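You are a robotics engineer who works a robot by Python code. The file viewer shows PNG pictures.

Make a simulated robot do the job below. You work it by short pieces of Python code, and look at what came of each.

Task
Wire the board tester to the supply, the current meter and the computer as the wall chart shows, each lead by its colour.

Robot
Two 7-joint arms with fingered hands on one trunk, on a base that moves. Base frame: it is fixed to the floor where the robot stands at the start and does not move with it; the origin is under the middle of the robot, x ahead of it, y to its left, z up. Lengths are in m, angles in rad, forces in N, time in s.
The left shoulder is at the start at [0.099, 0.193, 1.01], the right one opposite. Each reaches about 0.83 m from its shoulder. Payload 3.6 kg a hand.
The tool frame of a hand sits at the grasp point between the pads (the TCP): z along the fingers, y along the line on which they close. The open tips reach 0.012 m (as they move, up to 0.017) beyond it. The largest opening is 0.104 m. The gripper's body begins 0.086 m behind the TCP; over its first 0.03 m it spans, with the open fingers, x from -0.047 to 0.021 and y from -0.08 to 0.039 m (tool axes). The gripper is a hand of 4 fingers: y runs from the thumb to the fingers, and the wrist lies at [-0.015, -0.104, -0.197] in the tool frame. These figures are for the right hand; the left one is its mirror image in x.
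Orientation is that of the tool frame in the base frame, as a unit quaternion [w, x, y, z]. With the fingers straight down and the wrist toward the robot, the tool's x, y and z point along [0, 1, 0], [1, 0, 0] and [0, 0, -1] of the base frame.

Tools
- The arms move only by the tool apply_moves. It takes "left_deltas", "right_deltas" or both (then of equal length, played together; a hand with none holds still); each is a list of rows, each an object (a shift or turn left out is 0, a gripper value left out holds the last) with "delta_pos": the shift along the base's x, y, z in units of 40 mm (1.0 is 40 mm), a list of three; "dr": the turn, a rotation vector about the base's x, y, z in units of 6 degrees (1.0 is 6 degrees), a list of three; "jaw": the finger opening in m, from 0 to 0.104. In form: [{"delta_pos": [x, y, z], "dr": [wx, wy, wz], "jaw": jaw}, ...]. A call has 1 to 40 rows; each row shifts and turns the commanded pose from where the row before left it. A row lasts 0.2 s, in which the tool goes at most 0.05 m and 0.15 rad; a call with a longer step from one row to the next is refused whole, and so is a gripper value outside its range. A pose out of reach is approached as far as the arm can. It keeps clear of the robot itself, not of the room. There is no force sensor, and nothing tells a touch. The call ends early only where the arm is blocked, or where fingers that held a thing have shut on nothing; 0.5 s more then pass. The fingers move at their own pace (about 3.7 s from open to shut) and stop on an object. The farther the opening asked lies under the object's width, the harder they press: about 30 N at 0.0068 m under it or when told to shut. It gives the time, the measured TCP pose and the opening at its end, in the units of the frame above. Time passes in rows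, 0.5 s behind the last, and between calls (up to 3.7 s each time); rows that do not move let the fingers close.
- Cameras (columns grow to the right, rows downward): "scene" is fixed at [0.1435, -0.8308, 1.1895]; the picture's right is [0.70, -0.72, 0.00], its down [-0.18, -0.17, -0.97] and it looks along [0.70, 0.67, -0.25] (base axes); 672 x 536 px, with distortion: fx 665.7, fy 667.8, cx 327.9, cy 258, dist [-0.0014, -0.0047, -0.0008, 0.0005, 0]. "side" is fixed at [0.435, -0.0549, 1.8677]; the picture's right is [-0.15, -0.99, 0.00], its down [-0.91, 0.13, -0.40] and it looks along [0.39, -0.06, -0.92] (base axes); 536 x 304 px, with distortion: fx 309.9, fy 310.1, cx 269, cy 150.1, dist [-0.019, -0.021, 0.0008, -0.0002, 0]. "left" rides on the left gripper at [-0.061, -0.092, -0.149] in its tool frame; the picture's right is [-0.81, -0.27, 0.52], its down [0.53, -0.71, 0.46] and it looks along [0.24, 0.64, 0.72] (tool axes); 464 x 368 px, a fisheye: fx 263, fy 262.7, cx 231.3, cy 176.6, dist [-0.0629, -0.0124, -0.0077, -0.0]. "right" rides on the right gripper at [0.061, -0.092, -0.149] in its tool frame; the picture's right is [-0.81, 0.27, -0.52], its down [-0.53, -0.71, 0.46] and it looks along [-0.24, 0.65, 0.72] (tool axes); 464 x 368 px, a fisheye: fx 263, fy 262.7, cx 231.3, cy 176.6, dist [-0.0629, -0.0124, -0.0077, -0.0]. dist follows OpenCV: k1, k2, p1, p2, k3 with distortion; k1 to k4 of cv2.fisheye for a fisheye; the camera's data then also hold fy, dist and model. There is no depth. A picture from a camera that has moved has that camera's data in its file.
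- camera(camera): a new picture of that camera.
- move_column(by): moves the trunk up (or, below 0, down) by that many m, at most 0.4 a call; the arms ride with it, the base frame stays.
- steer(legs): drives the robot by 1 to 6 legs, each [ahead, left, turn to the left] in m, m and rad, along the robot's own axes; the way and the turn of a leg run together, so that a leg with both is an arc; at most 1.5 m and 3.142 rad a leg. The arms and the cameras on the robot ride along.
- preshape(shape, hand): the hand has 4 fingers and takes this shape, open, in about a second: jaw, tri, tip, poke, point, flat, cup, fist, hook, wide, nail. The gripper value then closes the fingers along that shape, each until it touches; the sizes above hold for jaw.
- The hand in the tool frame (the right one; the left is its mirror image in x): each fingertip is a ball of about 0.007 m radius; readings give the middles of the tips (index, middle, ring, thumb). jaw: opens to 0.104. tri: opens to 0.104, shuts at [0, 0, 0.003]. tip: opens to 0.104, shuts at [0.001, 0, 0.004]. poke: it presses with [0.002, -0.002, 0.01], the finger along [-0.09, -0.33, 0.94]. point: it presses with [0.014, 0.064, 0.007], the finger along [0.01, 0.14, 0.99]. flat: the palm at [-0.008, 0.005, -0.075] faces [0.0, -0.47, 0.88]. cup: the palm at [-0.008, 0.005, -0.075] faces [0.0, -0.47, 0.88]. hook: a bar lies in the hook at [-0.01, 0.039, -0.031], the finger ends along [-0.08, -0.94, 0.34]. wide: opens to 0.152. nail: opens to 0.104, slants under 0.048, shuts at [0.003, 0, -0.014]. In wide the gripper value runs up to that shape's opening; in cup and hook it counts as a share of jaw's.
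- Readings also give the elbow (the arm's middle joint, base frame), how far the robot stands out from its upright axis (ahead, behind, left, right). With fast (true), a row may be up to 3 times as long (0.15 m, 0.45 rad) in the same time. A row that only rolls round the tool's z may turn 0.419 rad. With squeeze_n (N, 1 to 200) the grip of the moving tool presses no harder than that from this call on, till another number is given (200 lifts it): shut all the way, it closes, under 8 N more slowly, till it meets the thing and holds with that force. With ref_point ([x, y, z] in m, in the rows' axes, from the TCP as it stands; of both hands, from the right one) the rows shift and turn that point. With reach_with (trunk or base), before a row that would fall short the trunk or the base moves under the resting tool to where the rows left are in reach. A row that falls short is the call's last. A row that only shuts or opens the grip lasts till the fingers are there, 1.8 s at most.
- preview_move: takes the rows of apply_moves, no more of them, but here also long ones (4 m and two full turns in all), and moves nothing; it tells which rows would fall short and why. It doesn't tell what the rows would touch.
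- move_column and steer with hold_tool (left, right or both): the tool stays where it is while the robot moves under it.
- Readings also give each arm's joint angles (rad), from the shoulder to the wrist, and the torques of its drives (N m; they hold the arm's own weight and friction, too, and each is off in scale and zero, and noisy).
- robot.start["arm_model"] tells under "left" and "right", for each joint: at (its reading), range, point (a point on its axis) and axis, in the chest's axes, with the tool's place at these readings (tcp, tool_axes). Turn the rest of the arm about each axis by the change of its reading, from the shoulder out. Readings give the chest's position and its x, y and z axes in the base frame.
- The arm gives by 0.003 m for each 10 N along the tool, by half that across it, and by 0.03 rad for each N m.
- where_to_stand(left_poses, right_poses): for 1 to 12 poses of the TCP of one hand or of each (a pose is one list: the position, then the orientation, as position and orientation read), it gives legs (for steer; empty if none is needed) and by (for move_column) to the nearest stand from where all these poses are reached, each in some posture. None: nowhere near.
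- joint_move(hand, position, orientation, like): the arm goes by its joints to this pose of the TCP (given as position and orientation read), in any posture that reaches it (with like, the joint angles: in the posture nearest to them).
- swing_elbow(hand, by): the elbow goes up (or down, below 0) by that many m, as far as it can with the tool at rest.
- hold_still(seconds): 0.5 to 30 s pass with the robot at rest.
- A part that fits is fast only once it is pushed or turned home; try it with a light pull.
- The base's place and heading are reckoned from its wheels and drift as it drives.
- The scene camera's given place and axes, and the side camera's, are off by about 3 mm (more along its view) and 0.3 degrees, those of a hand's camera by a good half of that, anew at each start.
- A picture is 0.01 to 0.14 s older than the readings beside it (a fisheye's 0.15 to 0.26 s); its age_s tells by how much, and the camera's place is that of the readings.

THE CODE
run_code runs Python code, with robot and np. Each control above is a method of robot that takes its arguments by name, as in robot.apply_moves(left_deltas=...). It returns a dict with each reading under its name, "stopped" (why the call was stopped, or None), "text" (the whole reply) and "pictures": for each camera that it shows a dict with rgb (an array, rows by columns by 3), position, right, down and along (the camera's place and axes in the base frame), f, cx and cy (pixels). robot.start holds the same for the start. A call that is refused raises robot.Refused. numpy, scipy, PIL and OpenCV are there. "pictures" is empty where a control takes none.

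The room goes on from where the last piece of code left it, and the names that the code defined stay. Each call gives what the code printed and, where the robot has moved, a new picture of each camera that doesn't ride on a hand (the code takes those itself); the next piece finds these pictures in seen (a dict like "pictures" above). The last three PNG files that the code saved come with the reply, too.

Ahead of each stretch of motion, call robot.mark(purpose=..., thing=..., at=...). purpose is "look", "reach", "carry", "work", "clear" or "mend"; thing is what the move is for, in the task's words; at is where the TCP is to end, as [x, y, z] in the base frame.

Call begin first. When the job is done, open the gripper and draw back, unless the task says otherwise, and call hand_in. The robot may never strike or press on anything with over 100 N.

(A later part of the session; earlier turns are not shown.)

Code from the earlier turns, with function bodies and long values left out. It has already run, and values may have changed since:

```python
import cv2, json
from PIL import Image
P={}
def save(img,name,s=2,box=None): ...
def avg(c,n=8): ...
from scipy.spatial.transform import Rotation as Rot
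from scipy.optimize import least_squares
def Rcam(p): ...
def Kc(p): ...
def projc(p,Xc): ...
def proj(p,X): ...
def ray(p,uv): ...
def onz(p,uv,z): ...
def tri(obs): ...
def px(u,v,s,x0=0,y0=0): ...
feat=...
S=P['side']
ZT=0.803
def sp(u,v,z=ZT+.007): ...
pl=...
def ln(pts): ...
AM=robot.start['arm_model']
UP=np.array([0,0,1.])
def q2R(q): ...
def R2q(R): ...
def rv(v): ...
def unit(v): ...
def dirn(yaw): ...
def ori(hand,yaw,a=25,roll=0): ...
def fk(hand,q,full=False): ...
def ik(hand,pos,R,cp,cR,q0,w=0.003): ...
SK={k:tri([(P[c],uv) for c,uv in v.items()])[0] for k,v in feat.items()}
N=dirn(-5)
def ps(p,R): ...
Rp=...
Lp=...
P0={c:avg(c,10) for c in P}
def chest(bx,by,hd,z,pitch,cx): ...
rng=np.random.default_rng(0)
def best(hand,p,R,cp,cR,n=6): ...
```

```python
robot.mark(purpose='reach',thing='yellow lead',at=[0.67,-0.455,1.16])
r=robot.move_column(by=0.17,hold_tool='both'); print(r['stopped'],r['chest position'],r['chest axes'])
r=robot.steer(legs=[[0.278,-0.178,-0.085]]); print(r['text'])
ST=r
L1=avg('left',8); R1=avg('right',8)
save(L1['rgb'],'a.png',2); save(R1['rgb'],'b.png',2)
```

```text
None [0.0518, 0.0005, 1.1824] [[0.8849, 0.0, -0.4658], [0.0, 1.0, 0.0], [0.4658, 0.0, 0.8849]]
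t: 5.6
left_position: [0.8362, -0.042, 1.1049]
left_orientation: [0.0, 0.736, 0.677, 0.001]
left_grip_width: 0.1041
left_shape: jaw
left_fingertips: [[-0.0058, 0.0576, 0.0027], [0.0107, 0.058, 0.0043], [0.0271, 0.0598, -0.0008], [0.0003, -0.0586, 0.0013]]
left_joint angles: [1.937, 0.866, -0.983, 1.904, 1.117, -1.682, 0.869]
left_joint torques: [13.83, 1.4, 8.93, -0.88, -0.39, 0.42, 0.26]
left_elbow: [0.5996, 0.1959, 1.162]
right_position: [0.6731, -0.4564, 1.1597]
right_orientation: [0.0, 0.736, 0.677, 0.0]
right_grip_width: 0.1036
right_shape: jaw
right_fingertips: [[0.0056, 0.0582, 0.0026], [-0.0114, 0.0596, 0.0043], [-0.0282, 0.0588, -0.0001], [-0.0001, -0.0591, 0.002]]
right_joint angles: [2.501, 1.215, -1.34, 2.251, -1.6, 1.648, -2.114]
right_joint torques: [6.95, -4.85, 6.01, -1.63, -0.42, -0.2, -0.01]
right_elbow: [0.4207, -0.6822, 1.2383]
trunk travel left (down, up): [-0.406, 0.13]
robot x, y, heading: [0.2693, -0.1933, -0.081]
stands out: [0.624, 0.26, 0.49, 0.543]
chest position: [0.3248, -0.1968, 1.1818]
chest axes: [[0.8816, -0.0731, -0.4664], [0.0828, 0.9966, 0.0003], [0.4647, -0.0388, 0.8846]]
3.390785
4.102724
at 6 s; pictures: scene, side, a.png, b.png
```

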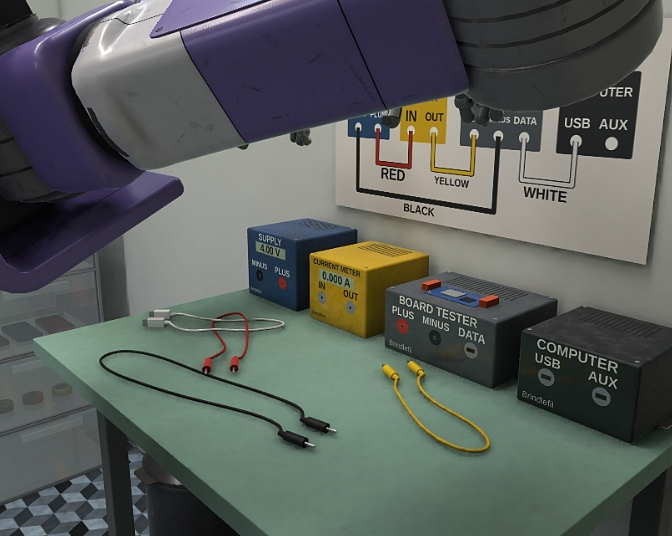

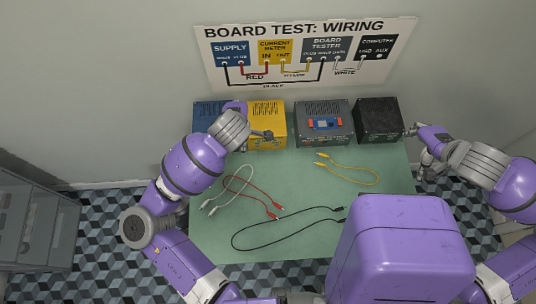

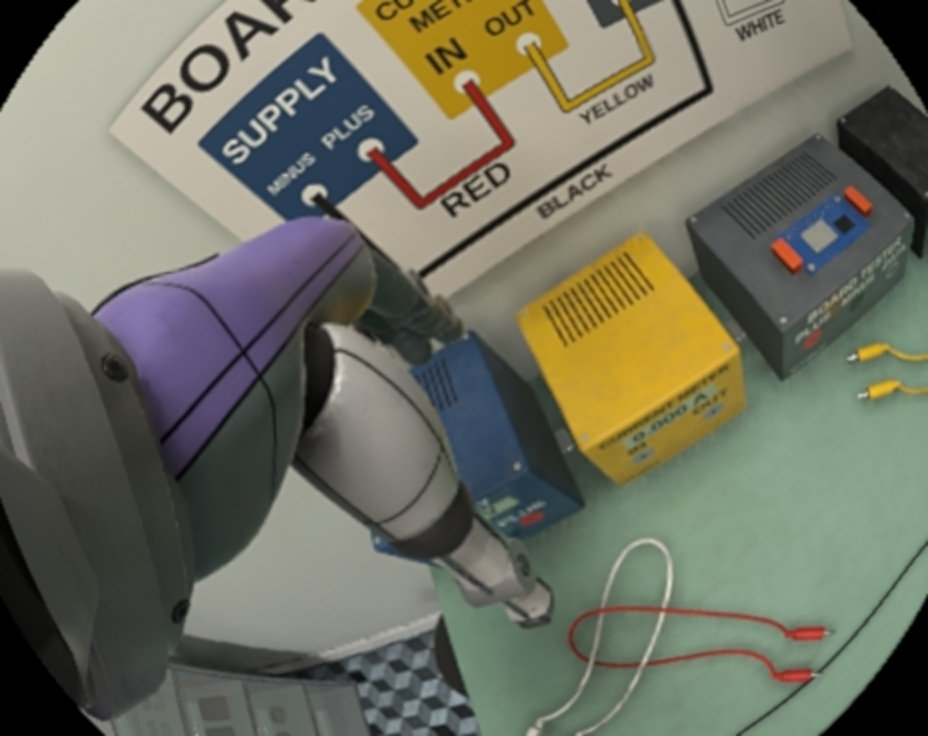

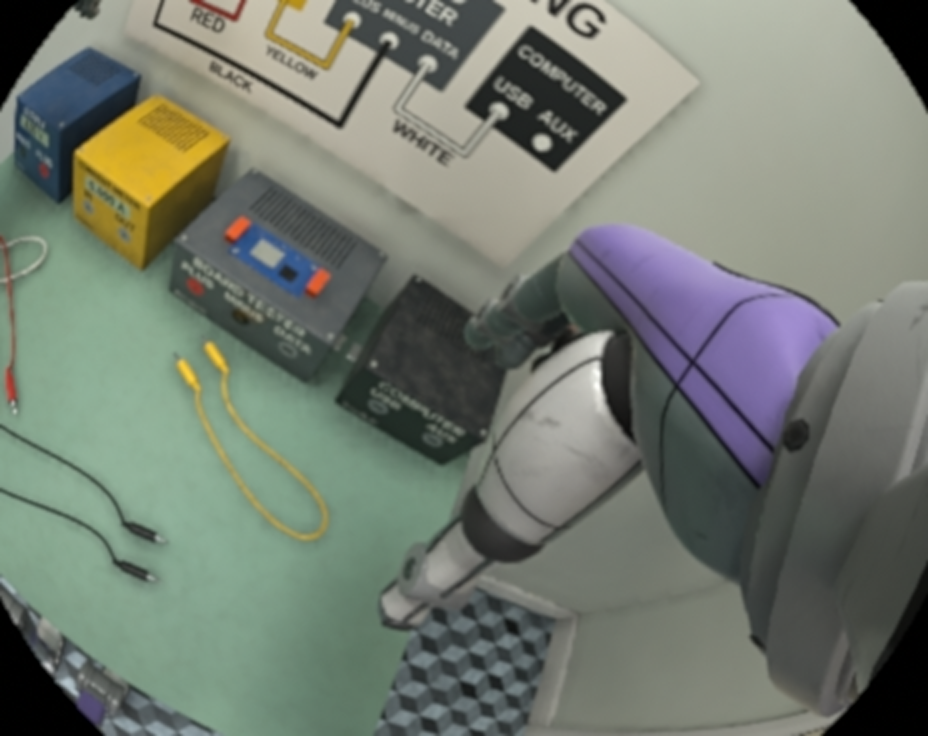

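```python
from scipy.ndimage import map_coordinates
from scipy.optimize import minimize
def sample(img,uv,order=1):
    img=img.astype(np.float32)
    return np.stack([map_coordinates(img[...,c],[uv[...,1],uv[...,0]],order=order,mode='nearest') for c in range(3)],-1)
def rays(p,uv):
    u=np.array(uv,float).reshape(-1,1,2)
    n=(cv2.fisheye.undistortPoints if p['model']=='fisheye' else cv2.undistortPoints)(u,Kc(p),np.array(p['dist'],float))[:,0]
    d=np.c_[n,np.ones(len(n))]@Rcam(p).T; return d/np.linalg.norm(d,axis=1)[:,None]
def onplane(p,uv,X,n):
    d=rays(p,uv); return p['position']+d*(((X-p['position'])@n)/(d@n))[:,None]
def ringfit(p,uv,X,n,r0,dr=.003):
    e1=unit(np.cross(UP,n)) if abs(n[2])<.9 else np.array([1.,0,0]); e2=np.cross(n,e1)
    C=onplane(p,uv,X,n)[0]; th=np.linspace(0,2*np.pi,48,endpoint=False); D=np.outer(np.cos(th),e1)+np.outer(np.sin(th),e2)
    for it in range(3):
        rr=np.linspace(r0-dr,r0+dr,41)
        I=sample(p['rgb'],proj(p,(C+D[:,None]*rr[None,:,None]).reshape(-1,3)),3).reshape(48,41,3)
        g=np.linalg.norm(np.gradient(I,axis=1),axis=2); re=rr[g.argmax(1)]
        s=least_squares(lambda v:(v[0]*np.cos(th)+v[1]*np.sin(th)+v[2]-re)*1e3,[0,0,r0],loss='cauchy',f_scale=.3)
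        C=C+s.x[0]*e1+s.x[1]*e2; r0=s.x[2]
    return proj(p,C),r0,np.median(abs(s.fun))
SC=P0['scene']
LM={}
uv0={k:feat[k]['scene'] for k in ['Sm','Sp','Mi','Mo','Tp','Tm','Td','Cu']}; uv0['Ca']=px(925,546,4,370,260); SK['Ca']=SK['Cu']
for k,uv in uv0.items():
    c,r0,e=ringfit(SC,uv,SK[k],N,.0115); print(k,c-uv,round(r0,4),round(e,2)); LM[k]=dict(ref=c,X=onplane(SC,c,SK[k],N)[0],n=N,rad=.017)
Xw,e=tri([(SC,np.array([575.5,141.])),(R1,px(498,110,2)),(P0['right'],px(677,166,2))]); print(Xw,e)
for i,uv in enumerate([(358,126.5),(377,128),(410.5,130),(433,131.5),(475,134),(498,135.5),(524,137.5),(575.5,141),(611.5,143.5)]):
    uv=np.array(uv,float); LM['c%d'%i]=dict(ref=uv,X=onplane(SC,uv,Xw,N)[0],n=N,rad=.025)
for i,uv in enumerate([(393,174),(451,182),(419,210),(545,195),(495,211),(360,190),(574,184)]):
    uv=np.array(uv,float); LM['t%d'%i]=dict(ref=uv,X=onplane(SC,uv,Xw,N)[0],n=N,rad=.025)
def adj(p,v):
    R=Rcam(p); q=dict(p); R2=R@rv(v[3:6]); q['position']=p['position']+R@v[:3]; q['right'],q['down'],q['along']=R2.T; return q
CAL={c:np.zeros(6) for c in P}; 
def match(p,k,srch=6,blur=.75,ref=None):
    L=LM[k]; ref=ref or adj(SC,CAL['scene']); X=L['X']; n=L['n']
    Xc=(X-p['position'])@Rcam(p)
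    if Xc[2]<.4*np.linalg.norm(Xc) or unit(X-p['position'])@n<.15: return None
    c=proj(p,X); H,W=p['rgb'].shape[:2]
    h=int(L['rad']*p['f']/np.linalg.norm(Xc)*1.2)+3
    if not(4<c[0]<W-5 and 4<c[1]<H-5): return None
    ss=4; g=np.arange(-h*ss,h*ss+1)/ss; U=np.stack(np.meshgrid(g,g),-1)
    Q=onplane(p,(U+c).reshape(-1,2),X,n)
    T=sample(ref['rgb'],proj(ref,Q)+L['ref']-proj(ref,X)).reshape(len(g),len(g),3)
    T=cv2.GaussianBlur(T,(0,0),blur*ss)[::2,::2]; m=(np.linalg.norm(Q-X,axis=1)<L['rad']).reshape(len(g),-1)[::2,::2]
    U=U[::2,::2][m]+c; T=T[m]; T=T-T.mean(0); T/=np.linalg.norm(T)
    img=p['rgb'].astype(np.float32); Uf=U.astype(np.float32)
    def ncc(d,fast=False):
        I=cv2.remap(img,(Uf+np.float32(d))[None],None,cv2.INTER_LINEAR if fast else cv2.INTER_CUBIC,borderMode=cv2.BORDER_REPLICATE)[0]
        I=I-I.mean(0); return -float((I*T).sum()/(np.linalg.norm(I)+1e-6))
    gs=[(a,b) for a in range(-srch,srch+1) for b in range(-srch,srch+1)]
    d0=np.array(min(gs,key=lambda d:ncc(d,True)),float)
    s=minimize(ncc,d0,method='Nelder-Mead',options=dict(xatol=.02,fatol=1e-5,initial_simplex=[d0,d0+[.5,0],d0+[0,.5]]))
    return c+s.x,-s.fun
VIEWS=[]
def addview(c,p,epoch=1,srch=6,thr=.88,pr=True):
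    v=dict(c=c,p=p,ep=epoch,obs={},d=np.zeros(6)); pc=adj(p,CAL[c]); o=[]
    for k in LM:
        m=match(pc,k,srch,.5 if c=='side' else .75)
        if m and m[1]>thr: v['obs'][k]=m[0]; o.append('%s %.2f %s'%(k,m[1],np.round(m[0]-proj(pc,LM[k]['X']),1)))
    if pr: print(c,len(VIEWS),'; '.join(o))
    VIEWS.append(v); return v
VIEWS.append(dict(c='scene',p=SC,ep=1,obs={k:LM[k]['ref'] for k in LM},d=np.zeros(6)))
addview('side',P0['side']); addview('left',P0['left'],0); addview('right',P0['right'],0); addview('left',L1,1,9); addview('right',R1,1,9);
```

```text
Sm [ 0.0294 -0.1541] 0.011 0.16
Sp [0.1408 0.0569] 0.0108 0.16
Mi [-0.0138 -0.1804] 0.0108 0.15
Mo [ 0.1933 -0.1945] 0.0109 0.15
Tp [0.2388 0.084 ] 0.0109 0.16
Tm [0.3538 0.2045] 0.011 0.15
Td [-0.0721 -0.1666] 0.0109 0.14
Cu [-0.1852  0.0549] 0.0111 0.14
Ca [-0.2411  0.0823] 0.011 0.11
[ 1.0266 -0.4373  1.1164] [-0.9947  3.0346 -0.2391 -1.6799  1.1365  0.3517]
side 1 Sm 0.93 [-1.1  1.2]; Sp 0.88 [-1.5  1.1]; Tm 0.93 [-1.6  0.8]; Cu 0.94 [-0.6  1.9]; Ca 0.93 [-0.8  1.9]; c0 0.96 [-1.   1.9]; c1 0.96 [-1.3  1.9]; c2 0.97 [-1.5  1.8]; c3 0.95 [-1.7  1.8]; c4 0.96 [-1.8  1.6]; c5 0.96 [-1.9  1.5]; c6 0.98 [-2.1  1.5]; c7 0.97 [-2.3  1.4]; c8 0.98 [-2.3  1.3]; t4 0.99 [-1.8  1.2]; t5 0.98 [-1.1  1.6]
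left 2 Sm 0.99 [-1.2  1.9]; Sp 0.99 [-1.8  2.3]; Mi 0.97 [-1.5  2. ]; Mo 0.97 [-1.7  2. ]; Tp 0.97 [-1.3  1.9]; Tm 0.99 [-1.4  1.7]; Td 0.95 [-1.1  1.7]; Cu 0.97 [0.6 1.6]; t5 0.99 [-0.4  2.1]
right 3 Sm 0.97 [-1.8  1.4]; Sp 0.98 [-2.  1.]; Mi 0.96 [-2.   0.8]; Mo 0.97 [-2.4  0.7]; Tp 0.97 [-2.6  0.7]; Tm 0.97 [-2.5  0.5]; c2 0.98 [-2.1  1.1]; c3 0.98 [-2.3  1. ]; c4 0.98 [-2.4  0.8]; c5 0.98 [-2.4  0.8]; c6 0.99 [-2.5  0.6]; c7 0.98 [-2.5  0.4]; c8 0.99 [-2.4  0.3]; t0 0.97 [-2.2  1.3]; t1 0.96 [-2.4  0.9]; t2 0.95 [-2.2  1.1]; t3 0.96 [-2.4  0.6]; t4 0.99 [-2.4  0.6]; t5 0.99 [-1.9  1.3]; t6 0.98 [-2.6  0.4]
left 4 Sp 0.96 [ 0.8 -1.4]; Mi 0.95 [ 0.2 -0.9]; Mo 0.94 [-0.6 -0.4]; Tp 0.95 [-0.9  0.5]; Tm 0.98 [-1.5  0.8]; Td 0.93 [-1.3  1.1]; c0 0.92 [5.1 0.9]; c1 0.98 [4.7 1.7]; c2 0.98 [3.6 2.5]; c3 0.97 [3. 3.]; t0 0.97 [3.1 1.5]; t1 0.98 [1.4 2.6]; t2 0.98 [1.7 1.6]; t3 0.99 [0.1 2.8]; t4 0.99 [0.3 2.3]
right 5 Sm 0.93 [0.8 2.2]; Sp 0.95 [0.6 2. ]; Mi 0.96 [0.6 2. ]; Mo 0.97 [0.6 2. ]; Tp 0.96 [0.2 2.2]; Tm 0.94 [0.1 2. ]; Td 0.92 [-0.3  1.8]; Cu 0.94 [-0.2  3.7]; Ca 0.95 [-0.5  3.4]; c4 0.99 [-0.3  3.6]; c5 0.99 [-0.5  3.7]; c6 0.99 [-0.7  3.6]; c7 0.99 [-1.3  3.4]; c8 0.99 [-1.6  3.1]; t0 0.98 [0.3 3.1]; t1 0.99 [-0.1  3.3]; t2 0.97 [0.1 3.1]; t3 0.97 [-0.9  3.1]; t4 0.99 [-0.3  3. ]; t5 0.99 [0.3 2.7]; t6 0.97 [-1.3  2.9]
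at 6 s; pictures: none, as the robot has not moved
```

```python
EP={0:np.zeros(3)}; CUR=1
def epadj(p,e):
    if e is None: return p
    Rz=rv([0,0,e[2]]); q=dict(p); q['position']=Rz@p['position']+[e[0],e[1],0]
    for k in('right','down','along'): q[k]=Rz@p[k]
    return q
def vcam(v): return adj(adj(epadj(v['p'],EP.get(v['ep']) if v['c'] in('left','right') else None),CAL[v['c']]),v['d'])
def ba(pr=True):
    ks=list(LM); cs=list(CAL); hv=[v for v in VIEWS if v['c'] in('left','right')]; es=list(EP)
    x0=np.r_[np.concatenate([LM[k]['X'] for k in ks]),np.concatenate([CAL[c] for c in cs]),np.concatenate([v['d'] for v in hv]),np.concatenate([EP[e] for e in es])]
    def put(x):
        i=0
        for k in ks: LM[k]['X']=x[i:i+3].copy(); i+=3
        for c in cs: CAL[c]=x[i:i+6].copy(); i+=6
        for v in hv: v['d']=x[i:i+6].copy(); i+=6
        for e in es: EP[e]=x[i:i+3].copy(); i+=3
    def res(v):
        o=v['obs']; return (proj(vcam(v),np.array([LM[k]['X'] for k in o]))-np.array(list(o.values()))) if o else np.zeros((0,2))
    def f(x):
        put(x); r=[]
        for v in VIEWS:
            e=res(v).ravel()/.2; r.append(np.sign(e)*np.sqrt(4*np.log1p(e*e/4)))
        for c in cs: r.append(CAL[c]/(np.array([.008]*3+[.008]*3) if c in('scene','side') else np.array([.002]*3+[.003]*3)))
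        for v in hv: r.append(v['d']/np.array([.0005]*3+[.002]*3))
        for e in es: r.append(EP[e]/.01)
        return np.concatenate(r)
    s=least_squares(f,x0,x_scale=1e-3,max_nfev=12); put(s.x)
    if pr:
        print('rms',[round(float(np.sqrt((res(v)**2).mean())),2) for v in VIEWS if v['obs']])
        for c in cs: print(c,CAL[c])
        print(EP)
        for k in ks[:9]: print(k,LM[k]['X'])
ba()
print([v['d'] for v in VIEWS[2:]])
print(np.array([LM[k]['X'] for k in LM if k[0]=='c']))
V=[vcam(v) for v in VIEWS]; ix=dict(scene=0,side=1,left=2,right=3)
for k in['Mcorner','Scorner','k1tip','k2tip','tabc']: print(k,tri([(V[ix[c]],uv) for c,uv in feat[k].items()]))
save(L1['rgb'],'a.png',12,(384,150,464,220)); save(R1['rgb'],'b.png',8,(45,150,175,300))
```

```text
rms [0.05, 0.05, 0.05, 0.05, 0.04, 0.07]
scene [-0.0006  0.0039 -0.001  -0.0036  0.003   0.0043]
side [ 0.0055 -0.0036  0.0002 -0.0004 -0.0006  0.0034]
left [-0.0003  0.0006 -0.0005 -0.002   0.0007  0.0004]
right [ 0.0001 -0.0003  0.0005  0.0005 -0.0003  0.0006]
{0: array([ 0.0007, -0.0036, -0.001 ])}
Sm [0.9169 0.0949 0.8434]
Sp [0.9106 0.025  0.8435]
Mi [ 0.9014 -0.0843  0.8435]
Mo [ 0.8951 -0.1542  0.8436]
Tp [ 0.8853 -0.2664  0.843 ]
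Tm [ 0.8801 -0.3283  0.8429]
Td [ 0.8747 -0.3899  0.8426]
Cu [ 0.8651 -0.5023  0.8423]
Ca [ 0.8591 -0.5721  0.8421]
[array([ 0.0001,  0.0001,  0.0001, -0.0013,  0.0009,  0.0001]), array([-0.    ,  0.    ,  0.0001, -0.0006, -0.0004,  0.0005]), array([-0.0001, -0.0001, -0.0001,  0.0004, -0.0006,  0.    ]), array([ 0.    , -0.    , -0.0001,  0.0008,  0.0003, -0.0003])]
[[ 1.0676 -0.0162  1.1138]
 [ 1.0634 -0.0644  1.113 ]
 [ 1.0565 -0.1434  1.1134]
 [ 1.0521 -0.1922  1.1131]
 [ 1.0448 -0.2754  1.1133]
 [ 1.0413 -0.317   1.1132]
 [ 1.0375 -0.3611  1.1126]
 [ 1.0306 -0.4406  1.1122]
 [ 1.0263 -0.4907  1.1119]]
Mcorner (array([ 0.8948, -0.1872,  0.7998]), array([-0.3292, -0.0468, -0.6824, -0.4818,  0.2791, -0.8509, -0.409 ,  1.0558]))
Scorner (array([ 0.9095, -0.0129,  0.8013]), array([ 0.2588, -0.4346, -0.1433, -0.2647,  0.0816, -0.7023, -0.8662,  0.7318]))
k1tip (array([ 0.6422, -0.3617,  0.8067]), array([ 0.2486, -0.8603,  0.0313, -0.3619, -0.5224,  0.686 ]))
k2tip (array([ 0.6025, -0.3673,  0.8058]), array([ 0.1297, -0.4055, -0.0083, -0.1867, -0.2297,  0.3577]))
tabc (array([0.5299, 0.1966, 0.7984]), array([-0.4952, -0.1258,  0.1649, -0.0004, -0.5195, -0.7338, -0.1981,  0.4134]))
at 6 s; pictures: a.png, b.png
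```

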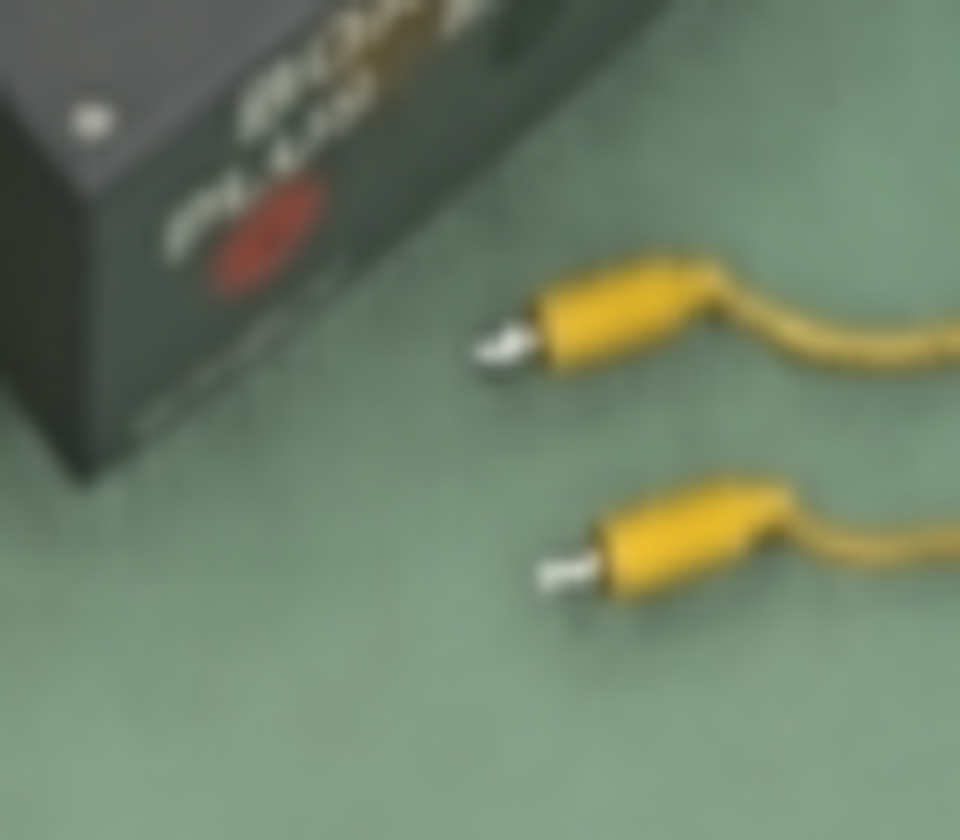

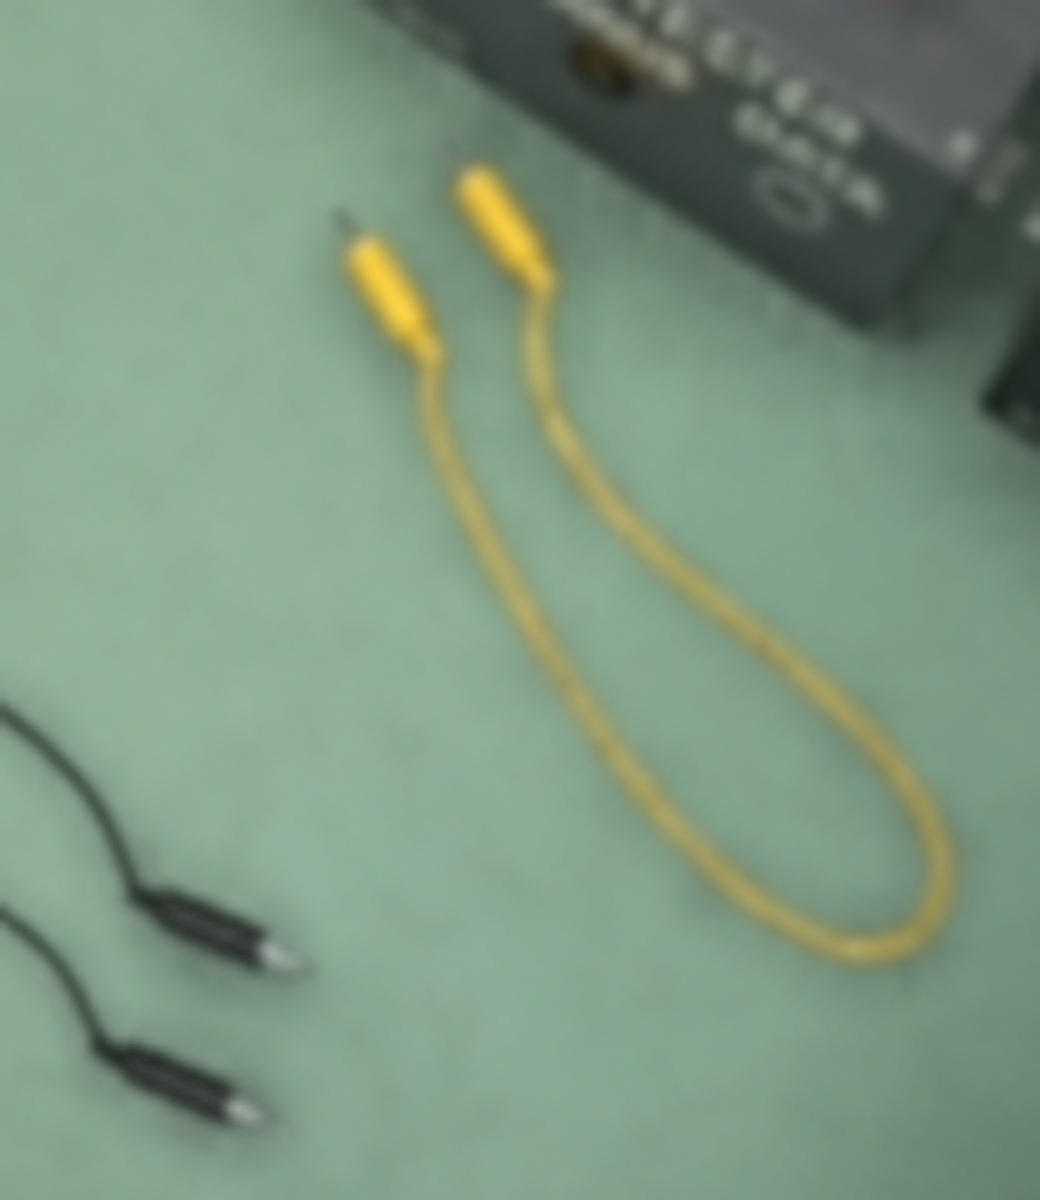

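```python
import inspect
SOCK=['Sm','Sp','Mi','Mo','Tp','Tm','Td','Cu','Ca']
def ba(pr=True,nf=10):
    ks=list(LM); cs=list(CAL); hv=[v for v in VIEWS if v['c'] in('left','right')]; es=list(EP)
    x0=np.r_[np.concatenate([LM[k]['X'] for k in ks]),np.concatenate([CAL[c] for c in cs]),np.concatenate([v['d'] for v in hv]),np.concatenate([EP[e] for e in es])]
    def put(x):
        i=0
        for k in ks: LM[k]['X']=x[i:i+3].copy(); i+=3
        for c in cs: CAL[c]=x[i:i+6].copy(); i+=6
        for v in hv: v['d']=x[i:i+6].copy(); i+=6
        for e in es: EP[e]=x[i:i+3].copy(); i+=3
    cache={}
    def res(v):
        o=v['obs']
        if not o: return np.zeros((0,2))
        key=np.r_[v['d'],CAL[v['c']],EP.get(v['ep'],0)].tobytes()
        if cache.get(id(v),(None,))[0]!=key: c=vcam(v); cache[id(v)]=(key,c,Rcam(c))
        _,c,R=cache[id(v)]
        return projc(c,(np.array([LM[k]['X'] for k in o])-c['position'])@R)-np.array(list(o.values()))
    def f(x):
        put(x); r=[]
        for v in VIEWS:
            e=res(v).ravel()/.12; r.append(np.sign(e)*np.sqrt(4*np.log1p(e*e/4)))
        for c in cs: r.append(CAL[c]/(np.array([.008]*3+[.008]*3) if c in('scene','side') else np.array([.002]*3+[.003]*3)))
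        for v in hv: r.append(v['d']/np.array([.0005]*3+[.002]*3))
        for e in es: r.append(EP[e]/.01)
        z=np.array([LM[k]['X'][2] for k in SOCK]); r.append((z-z.mean())/.0002)
        return np.concatenate(r)
    s=least_squares(f,x0,x_scale=1e-3,max_nfev=nf); put(s.x)
    if pr:
        print('rms',[round(float(np.sqrt((res(v)**2).mean())),2) for v in VIEWS if v['obs']])
        for c in cs[2:]: print(c,CAL[c])
        print(' '.join(k+str(LM[k]['X']) for k in SOCK))
ba(); V=[vcam(v) for v in VIEWS]
# analysis by synthesis: cylinders along the plug's axis, s=0 at the body's front face
def hitcyl(o,D,F,d,s0,s1,r):
    w=o-F; wa=w@d; Da=D@d; wp=w-wa*d; Dp=D-Da[:,None]*d
    A=(Dp*Dp).sum(1); B=Dp@wp; C=wp@wp-r*r; q=B*B-A*C; sq=np.sqrt(np.maximum(q,0))
    t0=(-B-sq)/A; t1=(-B+sq)/A; Da=np.where(abs(Da)<1e-9,1e-9,Da); u0=(s0-wa)/Da; u1=(s1-wa)/Da
    lo=np.maximum(t0,np.minimum(u0,u1)); hi=np.minimum(t1,np.maximum(u0,u1))
    return np.where((q>0)&(hi>lo),lo,np.inf)
DIM=dict(L=.030,r=.0065,pin=.014,rp=.002,boot=.009,rb=.0035)
def frame(d):
    e1=unit(np.cross(UP,d)); return e1,np.cross(d,e1)
def cylpts(F,d,s0,s1,r):
    e1,e2=frame(d); th=np.linspace(0,2*np.pi,40); c=np.outer(np.cos(th),e1)+np.outer(np.sin(th),e2)
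    return np.r_[F+s0*d+r*c,F+s1*d+r*c]
def plugparts(F,d,D=None):
    D=D or DIM; return [cylpts(F,d,-D['L'],0,D['r']),cylpts(F,d,0,D['pin'],D['rp']),cylpts(F,d,-D['L']-D['boot'],-D['L'],D['rb'])]
def crop(p,X,h=30,s=10,parts=(),pts=(),gam=1.,grid=False):
    c=np.round(proj(p,X) if len(X)==3 else X).astype(int); x0,y0=c-h
    im=cv2.copyMakeBorder(p['rgb'],400,400,400,400,cv2.BORDER_CONSTANT)[y0+400:y0+400+2*h,x0+400:x0+400+2*h]
    im=(255*(im/255.)**gam).astype(np.uint8)
    im=cv2.resize(im,None,fx=s,fy=s,interpolation=cv2.INTER_CUBIC)
    T=lambda Q:((proj(p,np.atleast_2d(Q))-[x0,y0]+.5)*s-.5)
    for Q in parts: cv2.polylines(im,[(cv2.convexHull(T(Q).astype(np.float32))*16).astype(np.int32)],True,(255,0,255),1,cv2.LINE_AA,4)
    for Q in pts: cv2.drawMarker(im,tuple(int(round(v)) for v in T(Q)[0]),(0,255,255),cv2.MARKER_CROSS,9,1)
    cv2.putText(im,'%d,%d x%d'%(x0,y0,s),(3,14),0,.5,(255,255,255),1)
    return im
def sheet(ims,name,nc=None):
    nc=nc or len(ims); H=max(i.shape[0] for i in ims); W=max(i.shape[1] for i in ims)
    o=np.zeros((H*((len(ims)+nc-1)//nc),W*nc,3),np.uint8)
    for j,i in enumerate(ims): o[j//nc*H:j//nc*H+i.shape[0],j%nc*W:j%nc*W+i.shape[1]]=i
    Image.fromarray(o).save(name)
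ZT=.799
Fk=onz(V[0],px(1186,692,5,90,290),ZT+.0065); dk=dirn(-84)
Fy2,e=tri([(V[4],px(603,562,12,384,150)),(V[5],px(360,243,8,45,150))]); print(Fy2,e)
Fy1,e=tri([(V[4],px(543,336,12,384,150)),(V[5],px(470,174,8,45,150))]); print(Fy1,e)
pp=plugparts(Fy2,dirn(66))+plugparts(Fy1,dirn(67))
sheet([crop(V[0],Fk-.01*dk,25,12,plugparts(Fk,dk)),crop(V[0],Fk-.01*dk,25,12,gam=.6),crop(V[0],(Fy1+Fy2)/2,25,12,pp),crop(V[4],(Fy1+Fy2)/2,25,12,pp)],'a.png',2)
```

```text
rms [0.04, 0.05, 0.05, 0.05, 0.04, 0.07]
left [-0.0001  0.0006 -0.0003 -0.0022  0.0025 -0.0006]
right [ 0.0001 -0.0003  0.0002 -0.0002  0.001  -0.0007]
Sm[0.9164 0.0938 0.8429] Sp[0.9103 0.024  0.843 ] Mi[ 0.9011 -0.0853  0.8431] Mo[ 0.8949 -0.1552  0.8432] Tp[ 0.885  -0.2674  0.843 ] Tm[ 0.8799 -0.3293  0.843 ] Td[ 0.8744 -0.3909  0.843 ] Cu[ 0.8648 -0.5033  0.8429] Ca[ 0.8588 -0.5731  0.8429]
[ 0.8177 -0.2911  0.8082] [-0.0622 -0.3183 -0.2024  0.1732]
[ 0.8515 -0.3081  0.8095] [-0.0789 -0.3367 -0.2151  0.1907]
at 6 s; pictures: a.png
```

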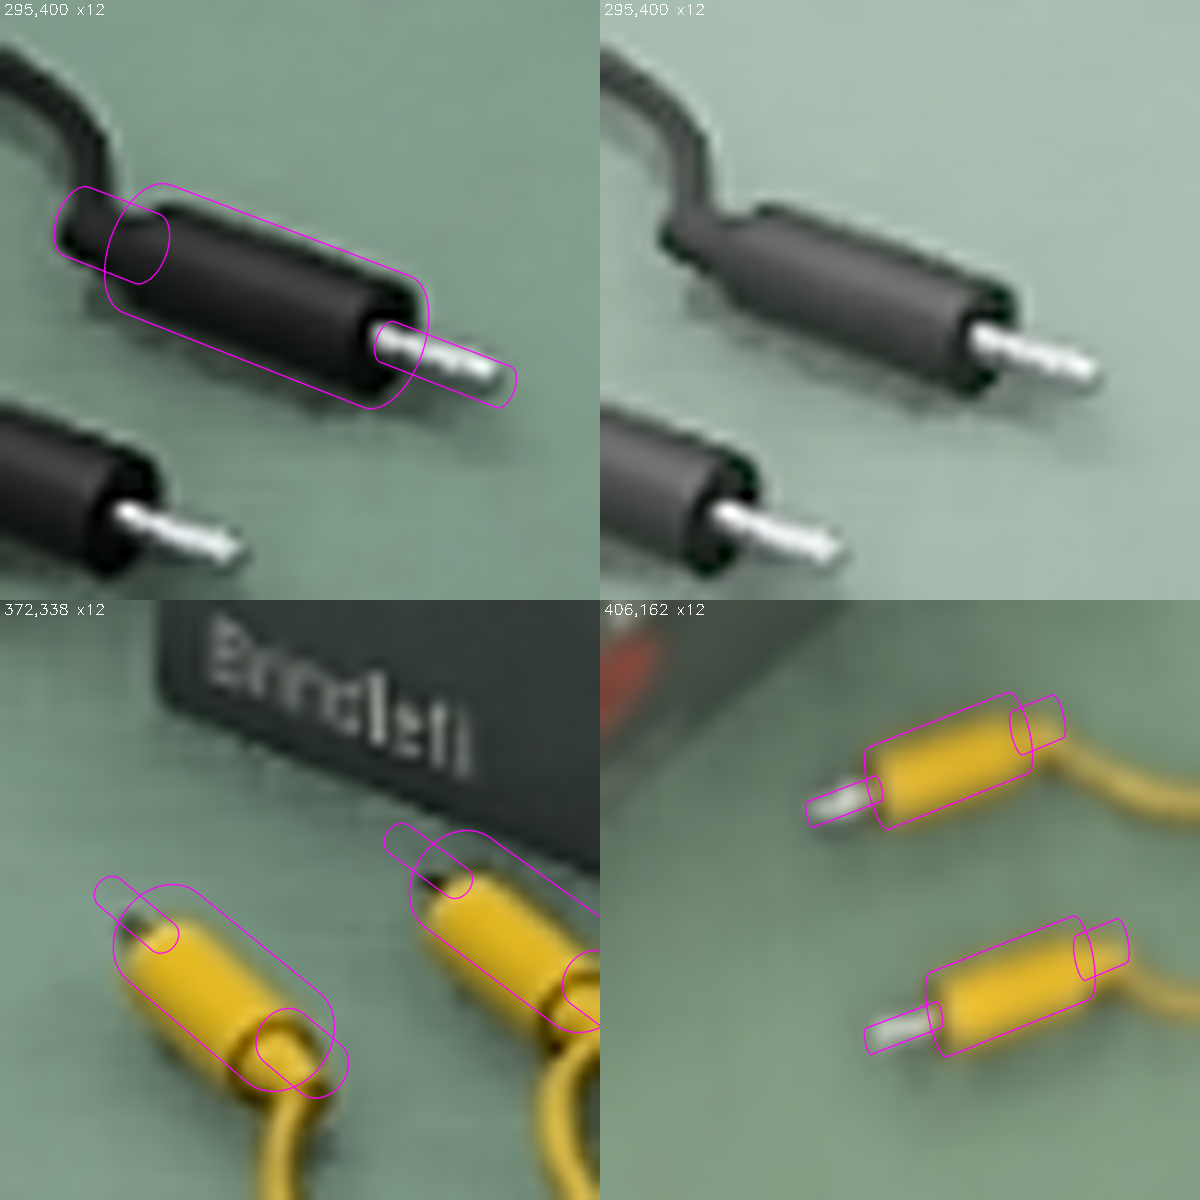

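```python
DIM=dict(L=.026,r=.0055,pin=.013,rp=.002,boot=.012,rb=.003)
def pfit(obs,F,d,flat=False,z=None,prior=None):
    # obs: (camera, pixel, s) point on the axis at s from the front face; s=None: only on the axis line
    e1,e2=frame(d)
    def g(x): return F+x[:3], unit(d+x[3]*e1+x[4]*e2)
    def f(x):
        G,dd=g(x); r=[]
        for p,uv,s in obs:
            if s is None:
                a,b=proj(p,G+.013*dd),proj(p,G-.026*dd); t=unit(b-a); r.append([t[0]*(uv[1]-a[1])-t[1]*(uv[0]-a[0])])
            else: r.append(proj(p,G+s*dd)-uv)
        if flat: r.append([dd[2]*300])
        if z is not None: r.append([(G[2]-z)*2000])
        r.append(x*.5)
        if prior: r.append(prior(G,dd))
        return np.concatenate(r)
    s=least_squares(f,np.zeros(5),x_scale=1e-3); G,dd=g(s.x)
    print('F',G,'yaw %.1f pitch %.1f'%(np.degrees(np.arctan2(dd[1],dd[0])),np.degrees(np.arcsin(dd[2]))),'res',np.round(s.fun,1))
    return G,dd
Fy2,dy2=pfit([(V[0],px(272,458,12,372,338),-.026),(V[0],px(130,326,12,372,338),.013),(V[4],px(603,562,12,384,150),0),(V[4],px(748,517,12,384,150),-.026),(V[5],px(360,243,8,45,150),0),(V[5],px(412,322,8,45,150),-.026)],Fy2,dirn(66),True)
Fy1,dy1=pfit([(V[0],px(578,412,12,372,338),-.026),(V[0],px(430,283,12,372,338),.013),(V[4],px(543,336,12,384,150),0),(V[4],px(678,290,12,384,150),-.026),(V[5],px(470,174,8,45,150),0),(V[5],px(525,250,8,45,150),-.026)],Fy1,dirn(66),True)
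pp=plugparts(Fy2,dy2)+plugparts(Fy1,dy1)
sheet([crop(V[i],(Fy1+Fy2)/2-.01*dy1,25,10,pp) for i in (0,1,4,5)],'a.png',2)

from scipy.interpolate import PchipInterpolator
CMD={h:[np.array(ST[h+'_position']),q2R(ST[h+'_orientation']),.104] for h in('left','right')}
def plan(h,wps,v=.035,w=.12,n=None,nmin=2):
    p0,R0,j0=CMD[h]; Ps=[p0]; Rs=[R0]; Js=[j0]
    for wp in wps:
        Ps.append(np.array(wp[0],float)); Rs.append(Rs[-1] if len(wp)<2 or wp[1] is None else wp[1]); Js.append(Js[-1] if len(wp)<3 or wp[2] is None else wp[2])
    seg=[max(np.linalg.norm(Ps[i+1]-Ps[i])/v,Rot.from_matrix(Rs[i+1]@Rs[i].T).magnitude()/w,1e-3) for i in range(len(wps))]
    if len(seg)>1: seg=[s+.7 for s in seg]
    T=np.r_[0,np.cumsum(seg)]; Q=[Rot.from_matrix(R).as_quat() for R in Rs]
    for i in range(1,len(Q)):
        if Q[i]@Q[i-1]<0: Q[i]=-Q[i]
    fp,fq,fj=PchipInterpolator(T,Ps),PchipInterpolator(T,Q),PchipInterpolator(T,Js)
    m=n or max(nmin,int(np.ceil(T[-1]+2)))
    while True:
        k=np.arange(m); sp_=np.minimum(1,np.minimum(k+1,m-k)/3.); t=np.r_[0,np.cumsum(sp_)]/sp_.sum()*T[-1]
        p=fp(t); R=Rot.from_quat(fq(t)); dp=np.diff(p,axis=0); dr=(R[1:]*R[:-1].inv()).as_rotvec()
        if n or (np.linalg.norm(dp,axis=1).max()<.048 and np.linalg.norm(dr,axis=1).max()<.145): break
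        m+=1
    rows=[]
    for i in range(m):
        row=dict(delta_pos=(dp[i]/.04).tolist(),dr=(dr[i]/np.radians(6)).tolist())
        if max(Js)-min(Js)>1e-6: row['jaw']=float(np.clip(fj(t[i+1]),0,.104))
        rows.append(row)
    return rows,[Ps[-1],Rs[-1],Js[-1]]
def meas(h): return np.array(ST[h+'_position']),q2R(ST[h+'_orientation'])
def status(h):
    p,R=meas(h); print(h,'t',ST['t'],'pos',p,'err mm',np.round((p-CMD[h][0])*1e3,1),'deg',np.round(np.degrees(Rot.from_matrix(R@CMD[h][1].T).as_rotvec()),1),'w',ST[h+'_grip_width'],'\n  q',ST[h+'_joint angles'],'tau',ST[h+'_joint torques'],'elbow',ST[h+'_elbow'],'\n  tips',ST[h+'_fingertips'])
def go(left=None,right=None,v=.035,w=.12,preview=False,nmin=2,pr=True,**kw):
    global ST
    H={h:x for h,x in(('left',left),('right',right)) if x}
    n=max(len(plan(h,x,v,w,nmin=nmin)[0]) for h,x in H.items()); pl={h:plan(h,x,v,w,n) for h,x in H.items()}
    if preview:
        print(n,'rows:',robot.preview_move(**{h+'_deltas':pl[h][0][:40] for h in H})['text']); return
    for i in range(0,n,40):
        ST=robot.apply_moves(**{h+'_deltas':pl[h][0][i:i+40] for h in H},**kw)
        if ST['stopped']: break
    for h in H: CMD[h]=pl[h][1]
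    bad=ST['stopped'] or any(np.linalg.norm(meas(h)[0]-CMD[h][0])>.012 for h in H)
    if pr or bad:
        for h in H: status(h)
    if bad:
        for h in H: CMD[h][:2]=meas(h)
        print(ST['text'][:400]); raise RuntimeError('stopped: %s'%ST['stopped'])
    return ST
G=Fy2-.018*dy2
WR=[(G+[-.005,-.01,.06],ori('right',66,22),.032)]
WL=[([.74,.10,.93],ori('left',-105,15),.032)]
go(WL,WR,preview=True)
```

```text
F [ 0.818  -0.2926  0.805 ] yaw 63.3 pitch -0.0 res [-0.3 -0.4 -0.1 -0.3  0.  -0.3 -1.6 -0.   0.4  1.1  0.3  0.8 -0.   0.  -0.  -0.  -0.  -0. ]
F [ 0.853  -0.3099  0.8047] yaw 63.5 pitch -0.0 res [-0.  -0.4 -0.2 -0.4 -0.3 -0.3 -1.3  0.3  0.5  1.1  0.2  0.9 -0.   0.  -0.  -0.  -0.  -0. ]
13 rows: every row is in reach
left fingertips at the last pose, as now bent (base frame): [[0.793, 0.079, 0.929], [0.799, 0.094, 0.923], [0.804, 0.111, 0.923], [0.682, 0.115, 0.928]]
right fingertips at the last pose, as now bent (base frame): [[0.859, -0.336, 0.866], [0.854, -0.35, 0.858], [0.847, -0.366, 0.856], [0.75, -0.294, 0.864]]
at 6 s; pictures: scene, side, a.png
```

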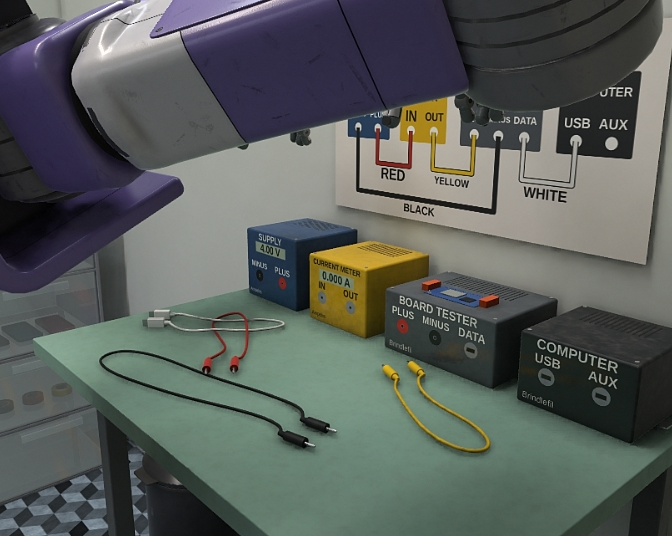

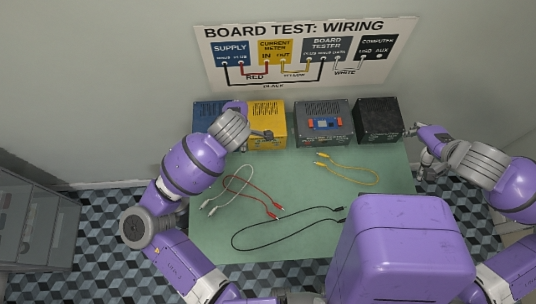

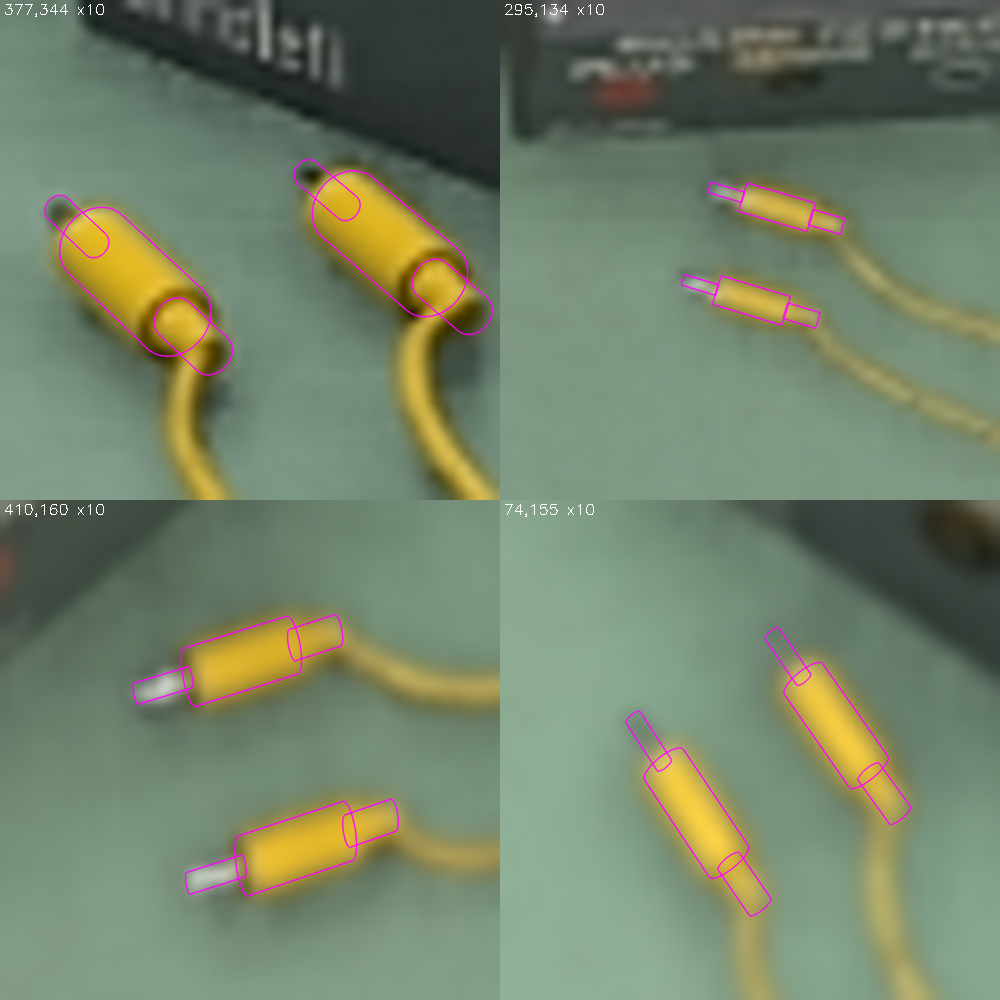

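```python
DIM=dict(L=.027,r=.006,pin=.013,rp=.002,boot=.011,rb=.003)
WR=[(G+[-.012,-.01,.06],ori('right',64,22),.030)]
WL=[([.76,.09,.93],ori('left',-105,15),.030)]
robot.mark(purpose='reach',thing='yellow lead',at=WR[0][0].tolist())
robot.preshape(shape='tip',hand='right'); ST=robot.preshape(shape='tip',hand='left')
go(WL,WR)
def snap(cs=('left','right','scene'),n=6,add=True,pr=False):
    o={}
    for c in cs:
        ims=[]
        for i in range(n if c in('left','right') else 2):
            p=robot.camera(camera=c)['pictures'][c]; ims.append(p['rgb'].astype(np.float32))
        p=dict(p); p['rgb']=np.clip(np.mean(ims,0)+.5,0,255).astype(np.uint8)
        if c in('left','right'):
            v=addview(c,p,CUR,4,.93,pr); ob=v['obs']
            if ob:
                def f(x):
                    v['d']=x; e=(proj(vcam(v),np.array([LM[k]['X'] for k in ob]))-np.array(list(ob.values()))).ravel()/.15
                    return np.r_[np.sign(e)*np.sqrt(4*np.log1p(e*e/4)),x/np.array([.0005]*3+[.002]*3)]
                s=least_squares(f,np.zeros(6),x_scale=1e-3); v['d']=s.x
                print(c,list(ob),'d',np.round(s.x*1e3,1),'rms %.2f'%(np.sqrt((s.fun[:-6]**2).mean())*.15))
            if not add or not ob: VIEWS.pop()
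            o[c]=vcam(v); o[c]['v']=v; o[c+'0']=adj(p,CAL[c])
        else: o[c]=adj(p,CAL[c])
    return o
C=snap()
save(C['left']['rgb'],'a.png',2); save(C['right']['rgb'],'b.png',2)
print(robot.camera(camera='side')['text'])
```

```text
left t 10.3 pos [0.7589 0.0887 0.9303] err mm [-1.1 -1.3  0.3] deg [ 0.1 -0.2  0.2] w 0.0292 
  q [1.3, 1.555, -0.993, 2.012, 1.525, -0.724, 0.353] tau [7.26, 9.4, 9.56, -0.31, 0.2, 0.73, 0.24] elbow [0.4166, 0.2994, 1.1642] 
  tips [[-0.0013, 0.019, 0.0031], [0.0096, -0.0039, -0.048], [0.0253, -0.0064, -0.0563], [-0.0008, -0.0211, 0.0024]]
right t 10.3 pos [ 0.7997 -0.318   0.8656] err mm [1.8 0.7 0.6] deg [-0.1 -0.1 -0.1] w 0.0309 
  q [1.773, 0.771, -1.677, 2.037, -2.635, 1.206, -1.127] tau [10.29, 1.04, 7.83, 1.6, -0.61, 0.08, 0.05] elbow [0.5432, -0.6078, 1.102] 
  tips [[0.0009, 0.0215, 0.0034], [-0.0091, -0.0041, -0.0483], [-0.0245, -0.0069, -0.0555], [-0.0003, -0.0212, 0.0031]]
left ['Sp', 'Mi', 'Mo', 'Tp', 'Tm', 'Td', 't5'] d [ 0.1 -1.1  1.1  2.1 -1.4 -1.8] rms 0.19
right ['Mi', 'Mo', 'Tp'] d [ 0.7  0.1  0.8 -0.3  5.3 -2.7] rms 0.09
taken
at 10 s; pictures: scene, side, a.png, b.png
```

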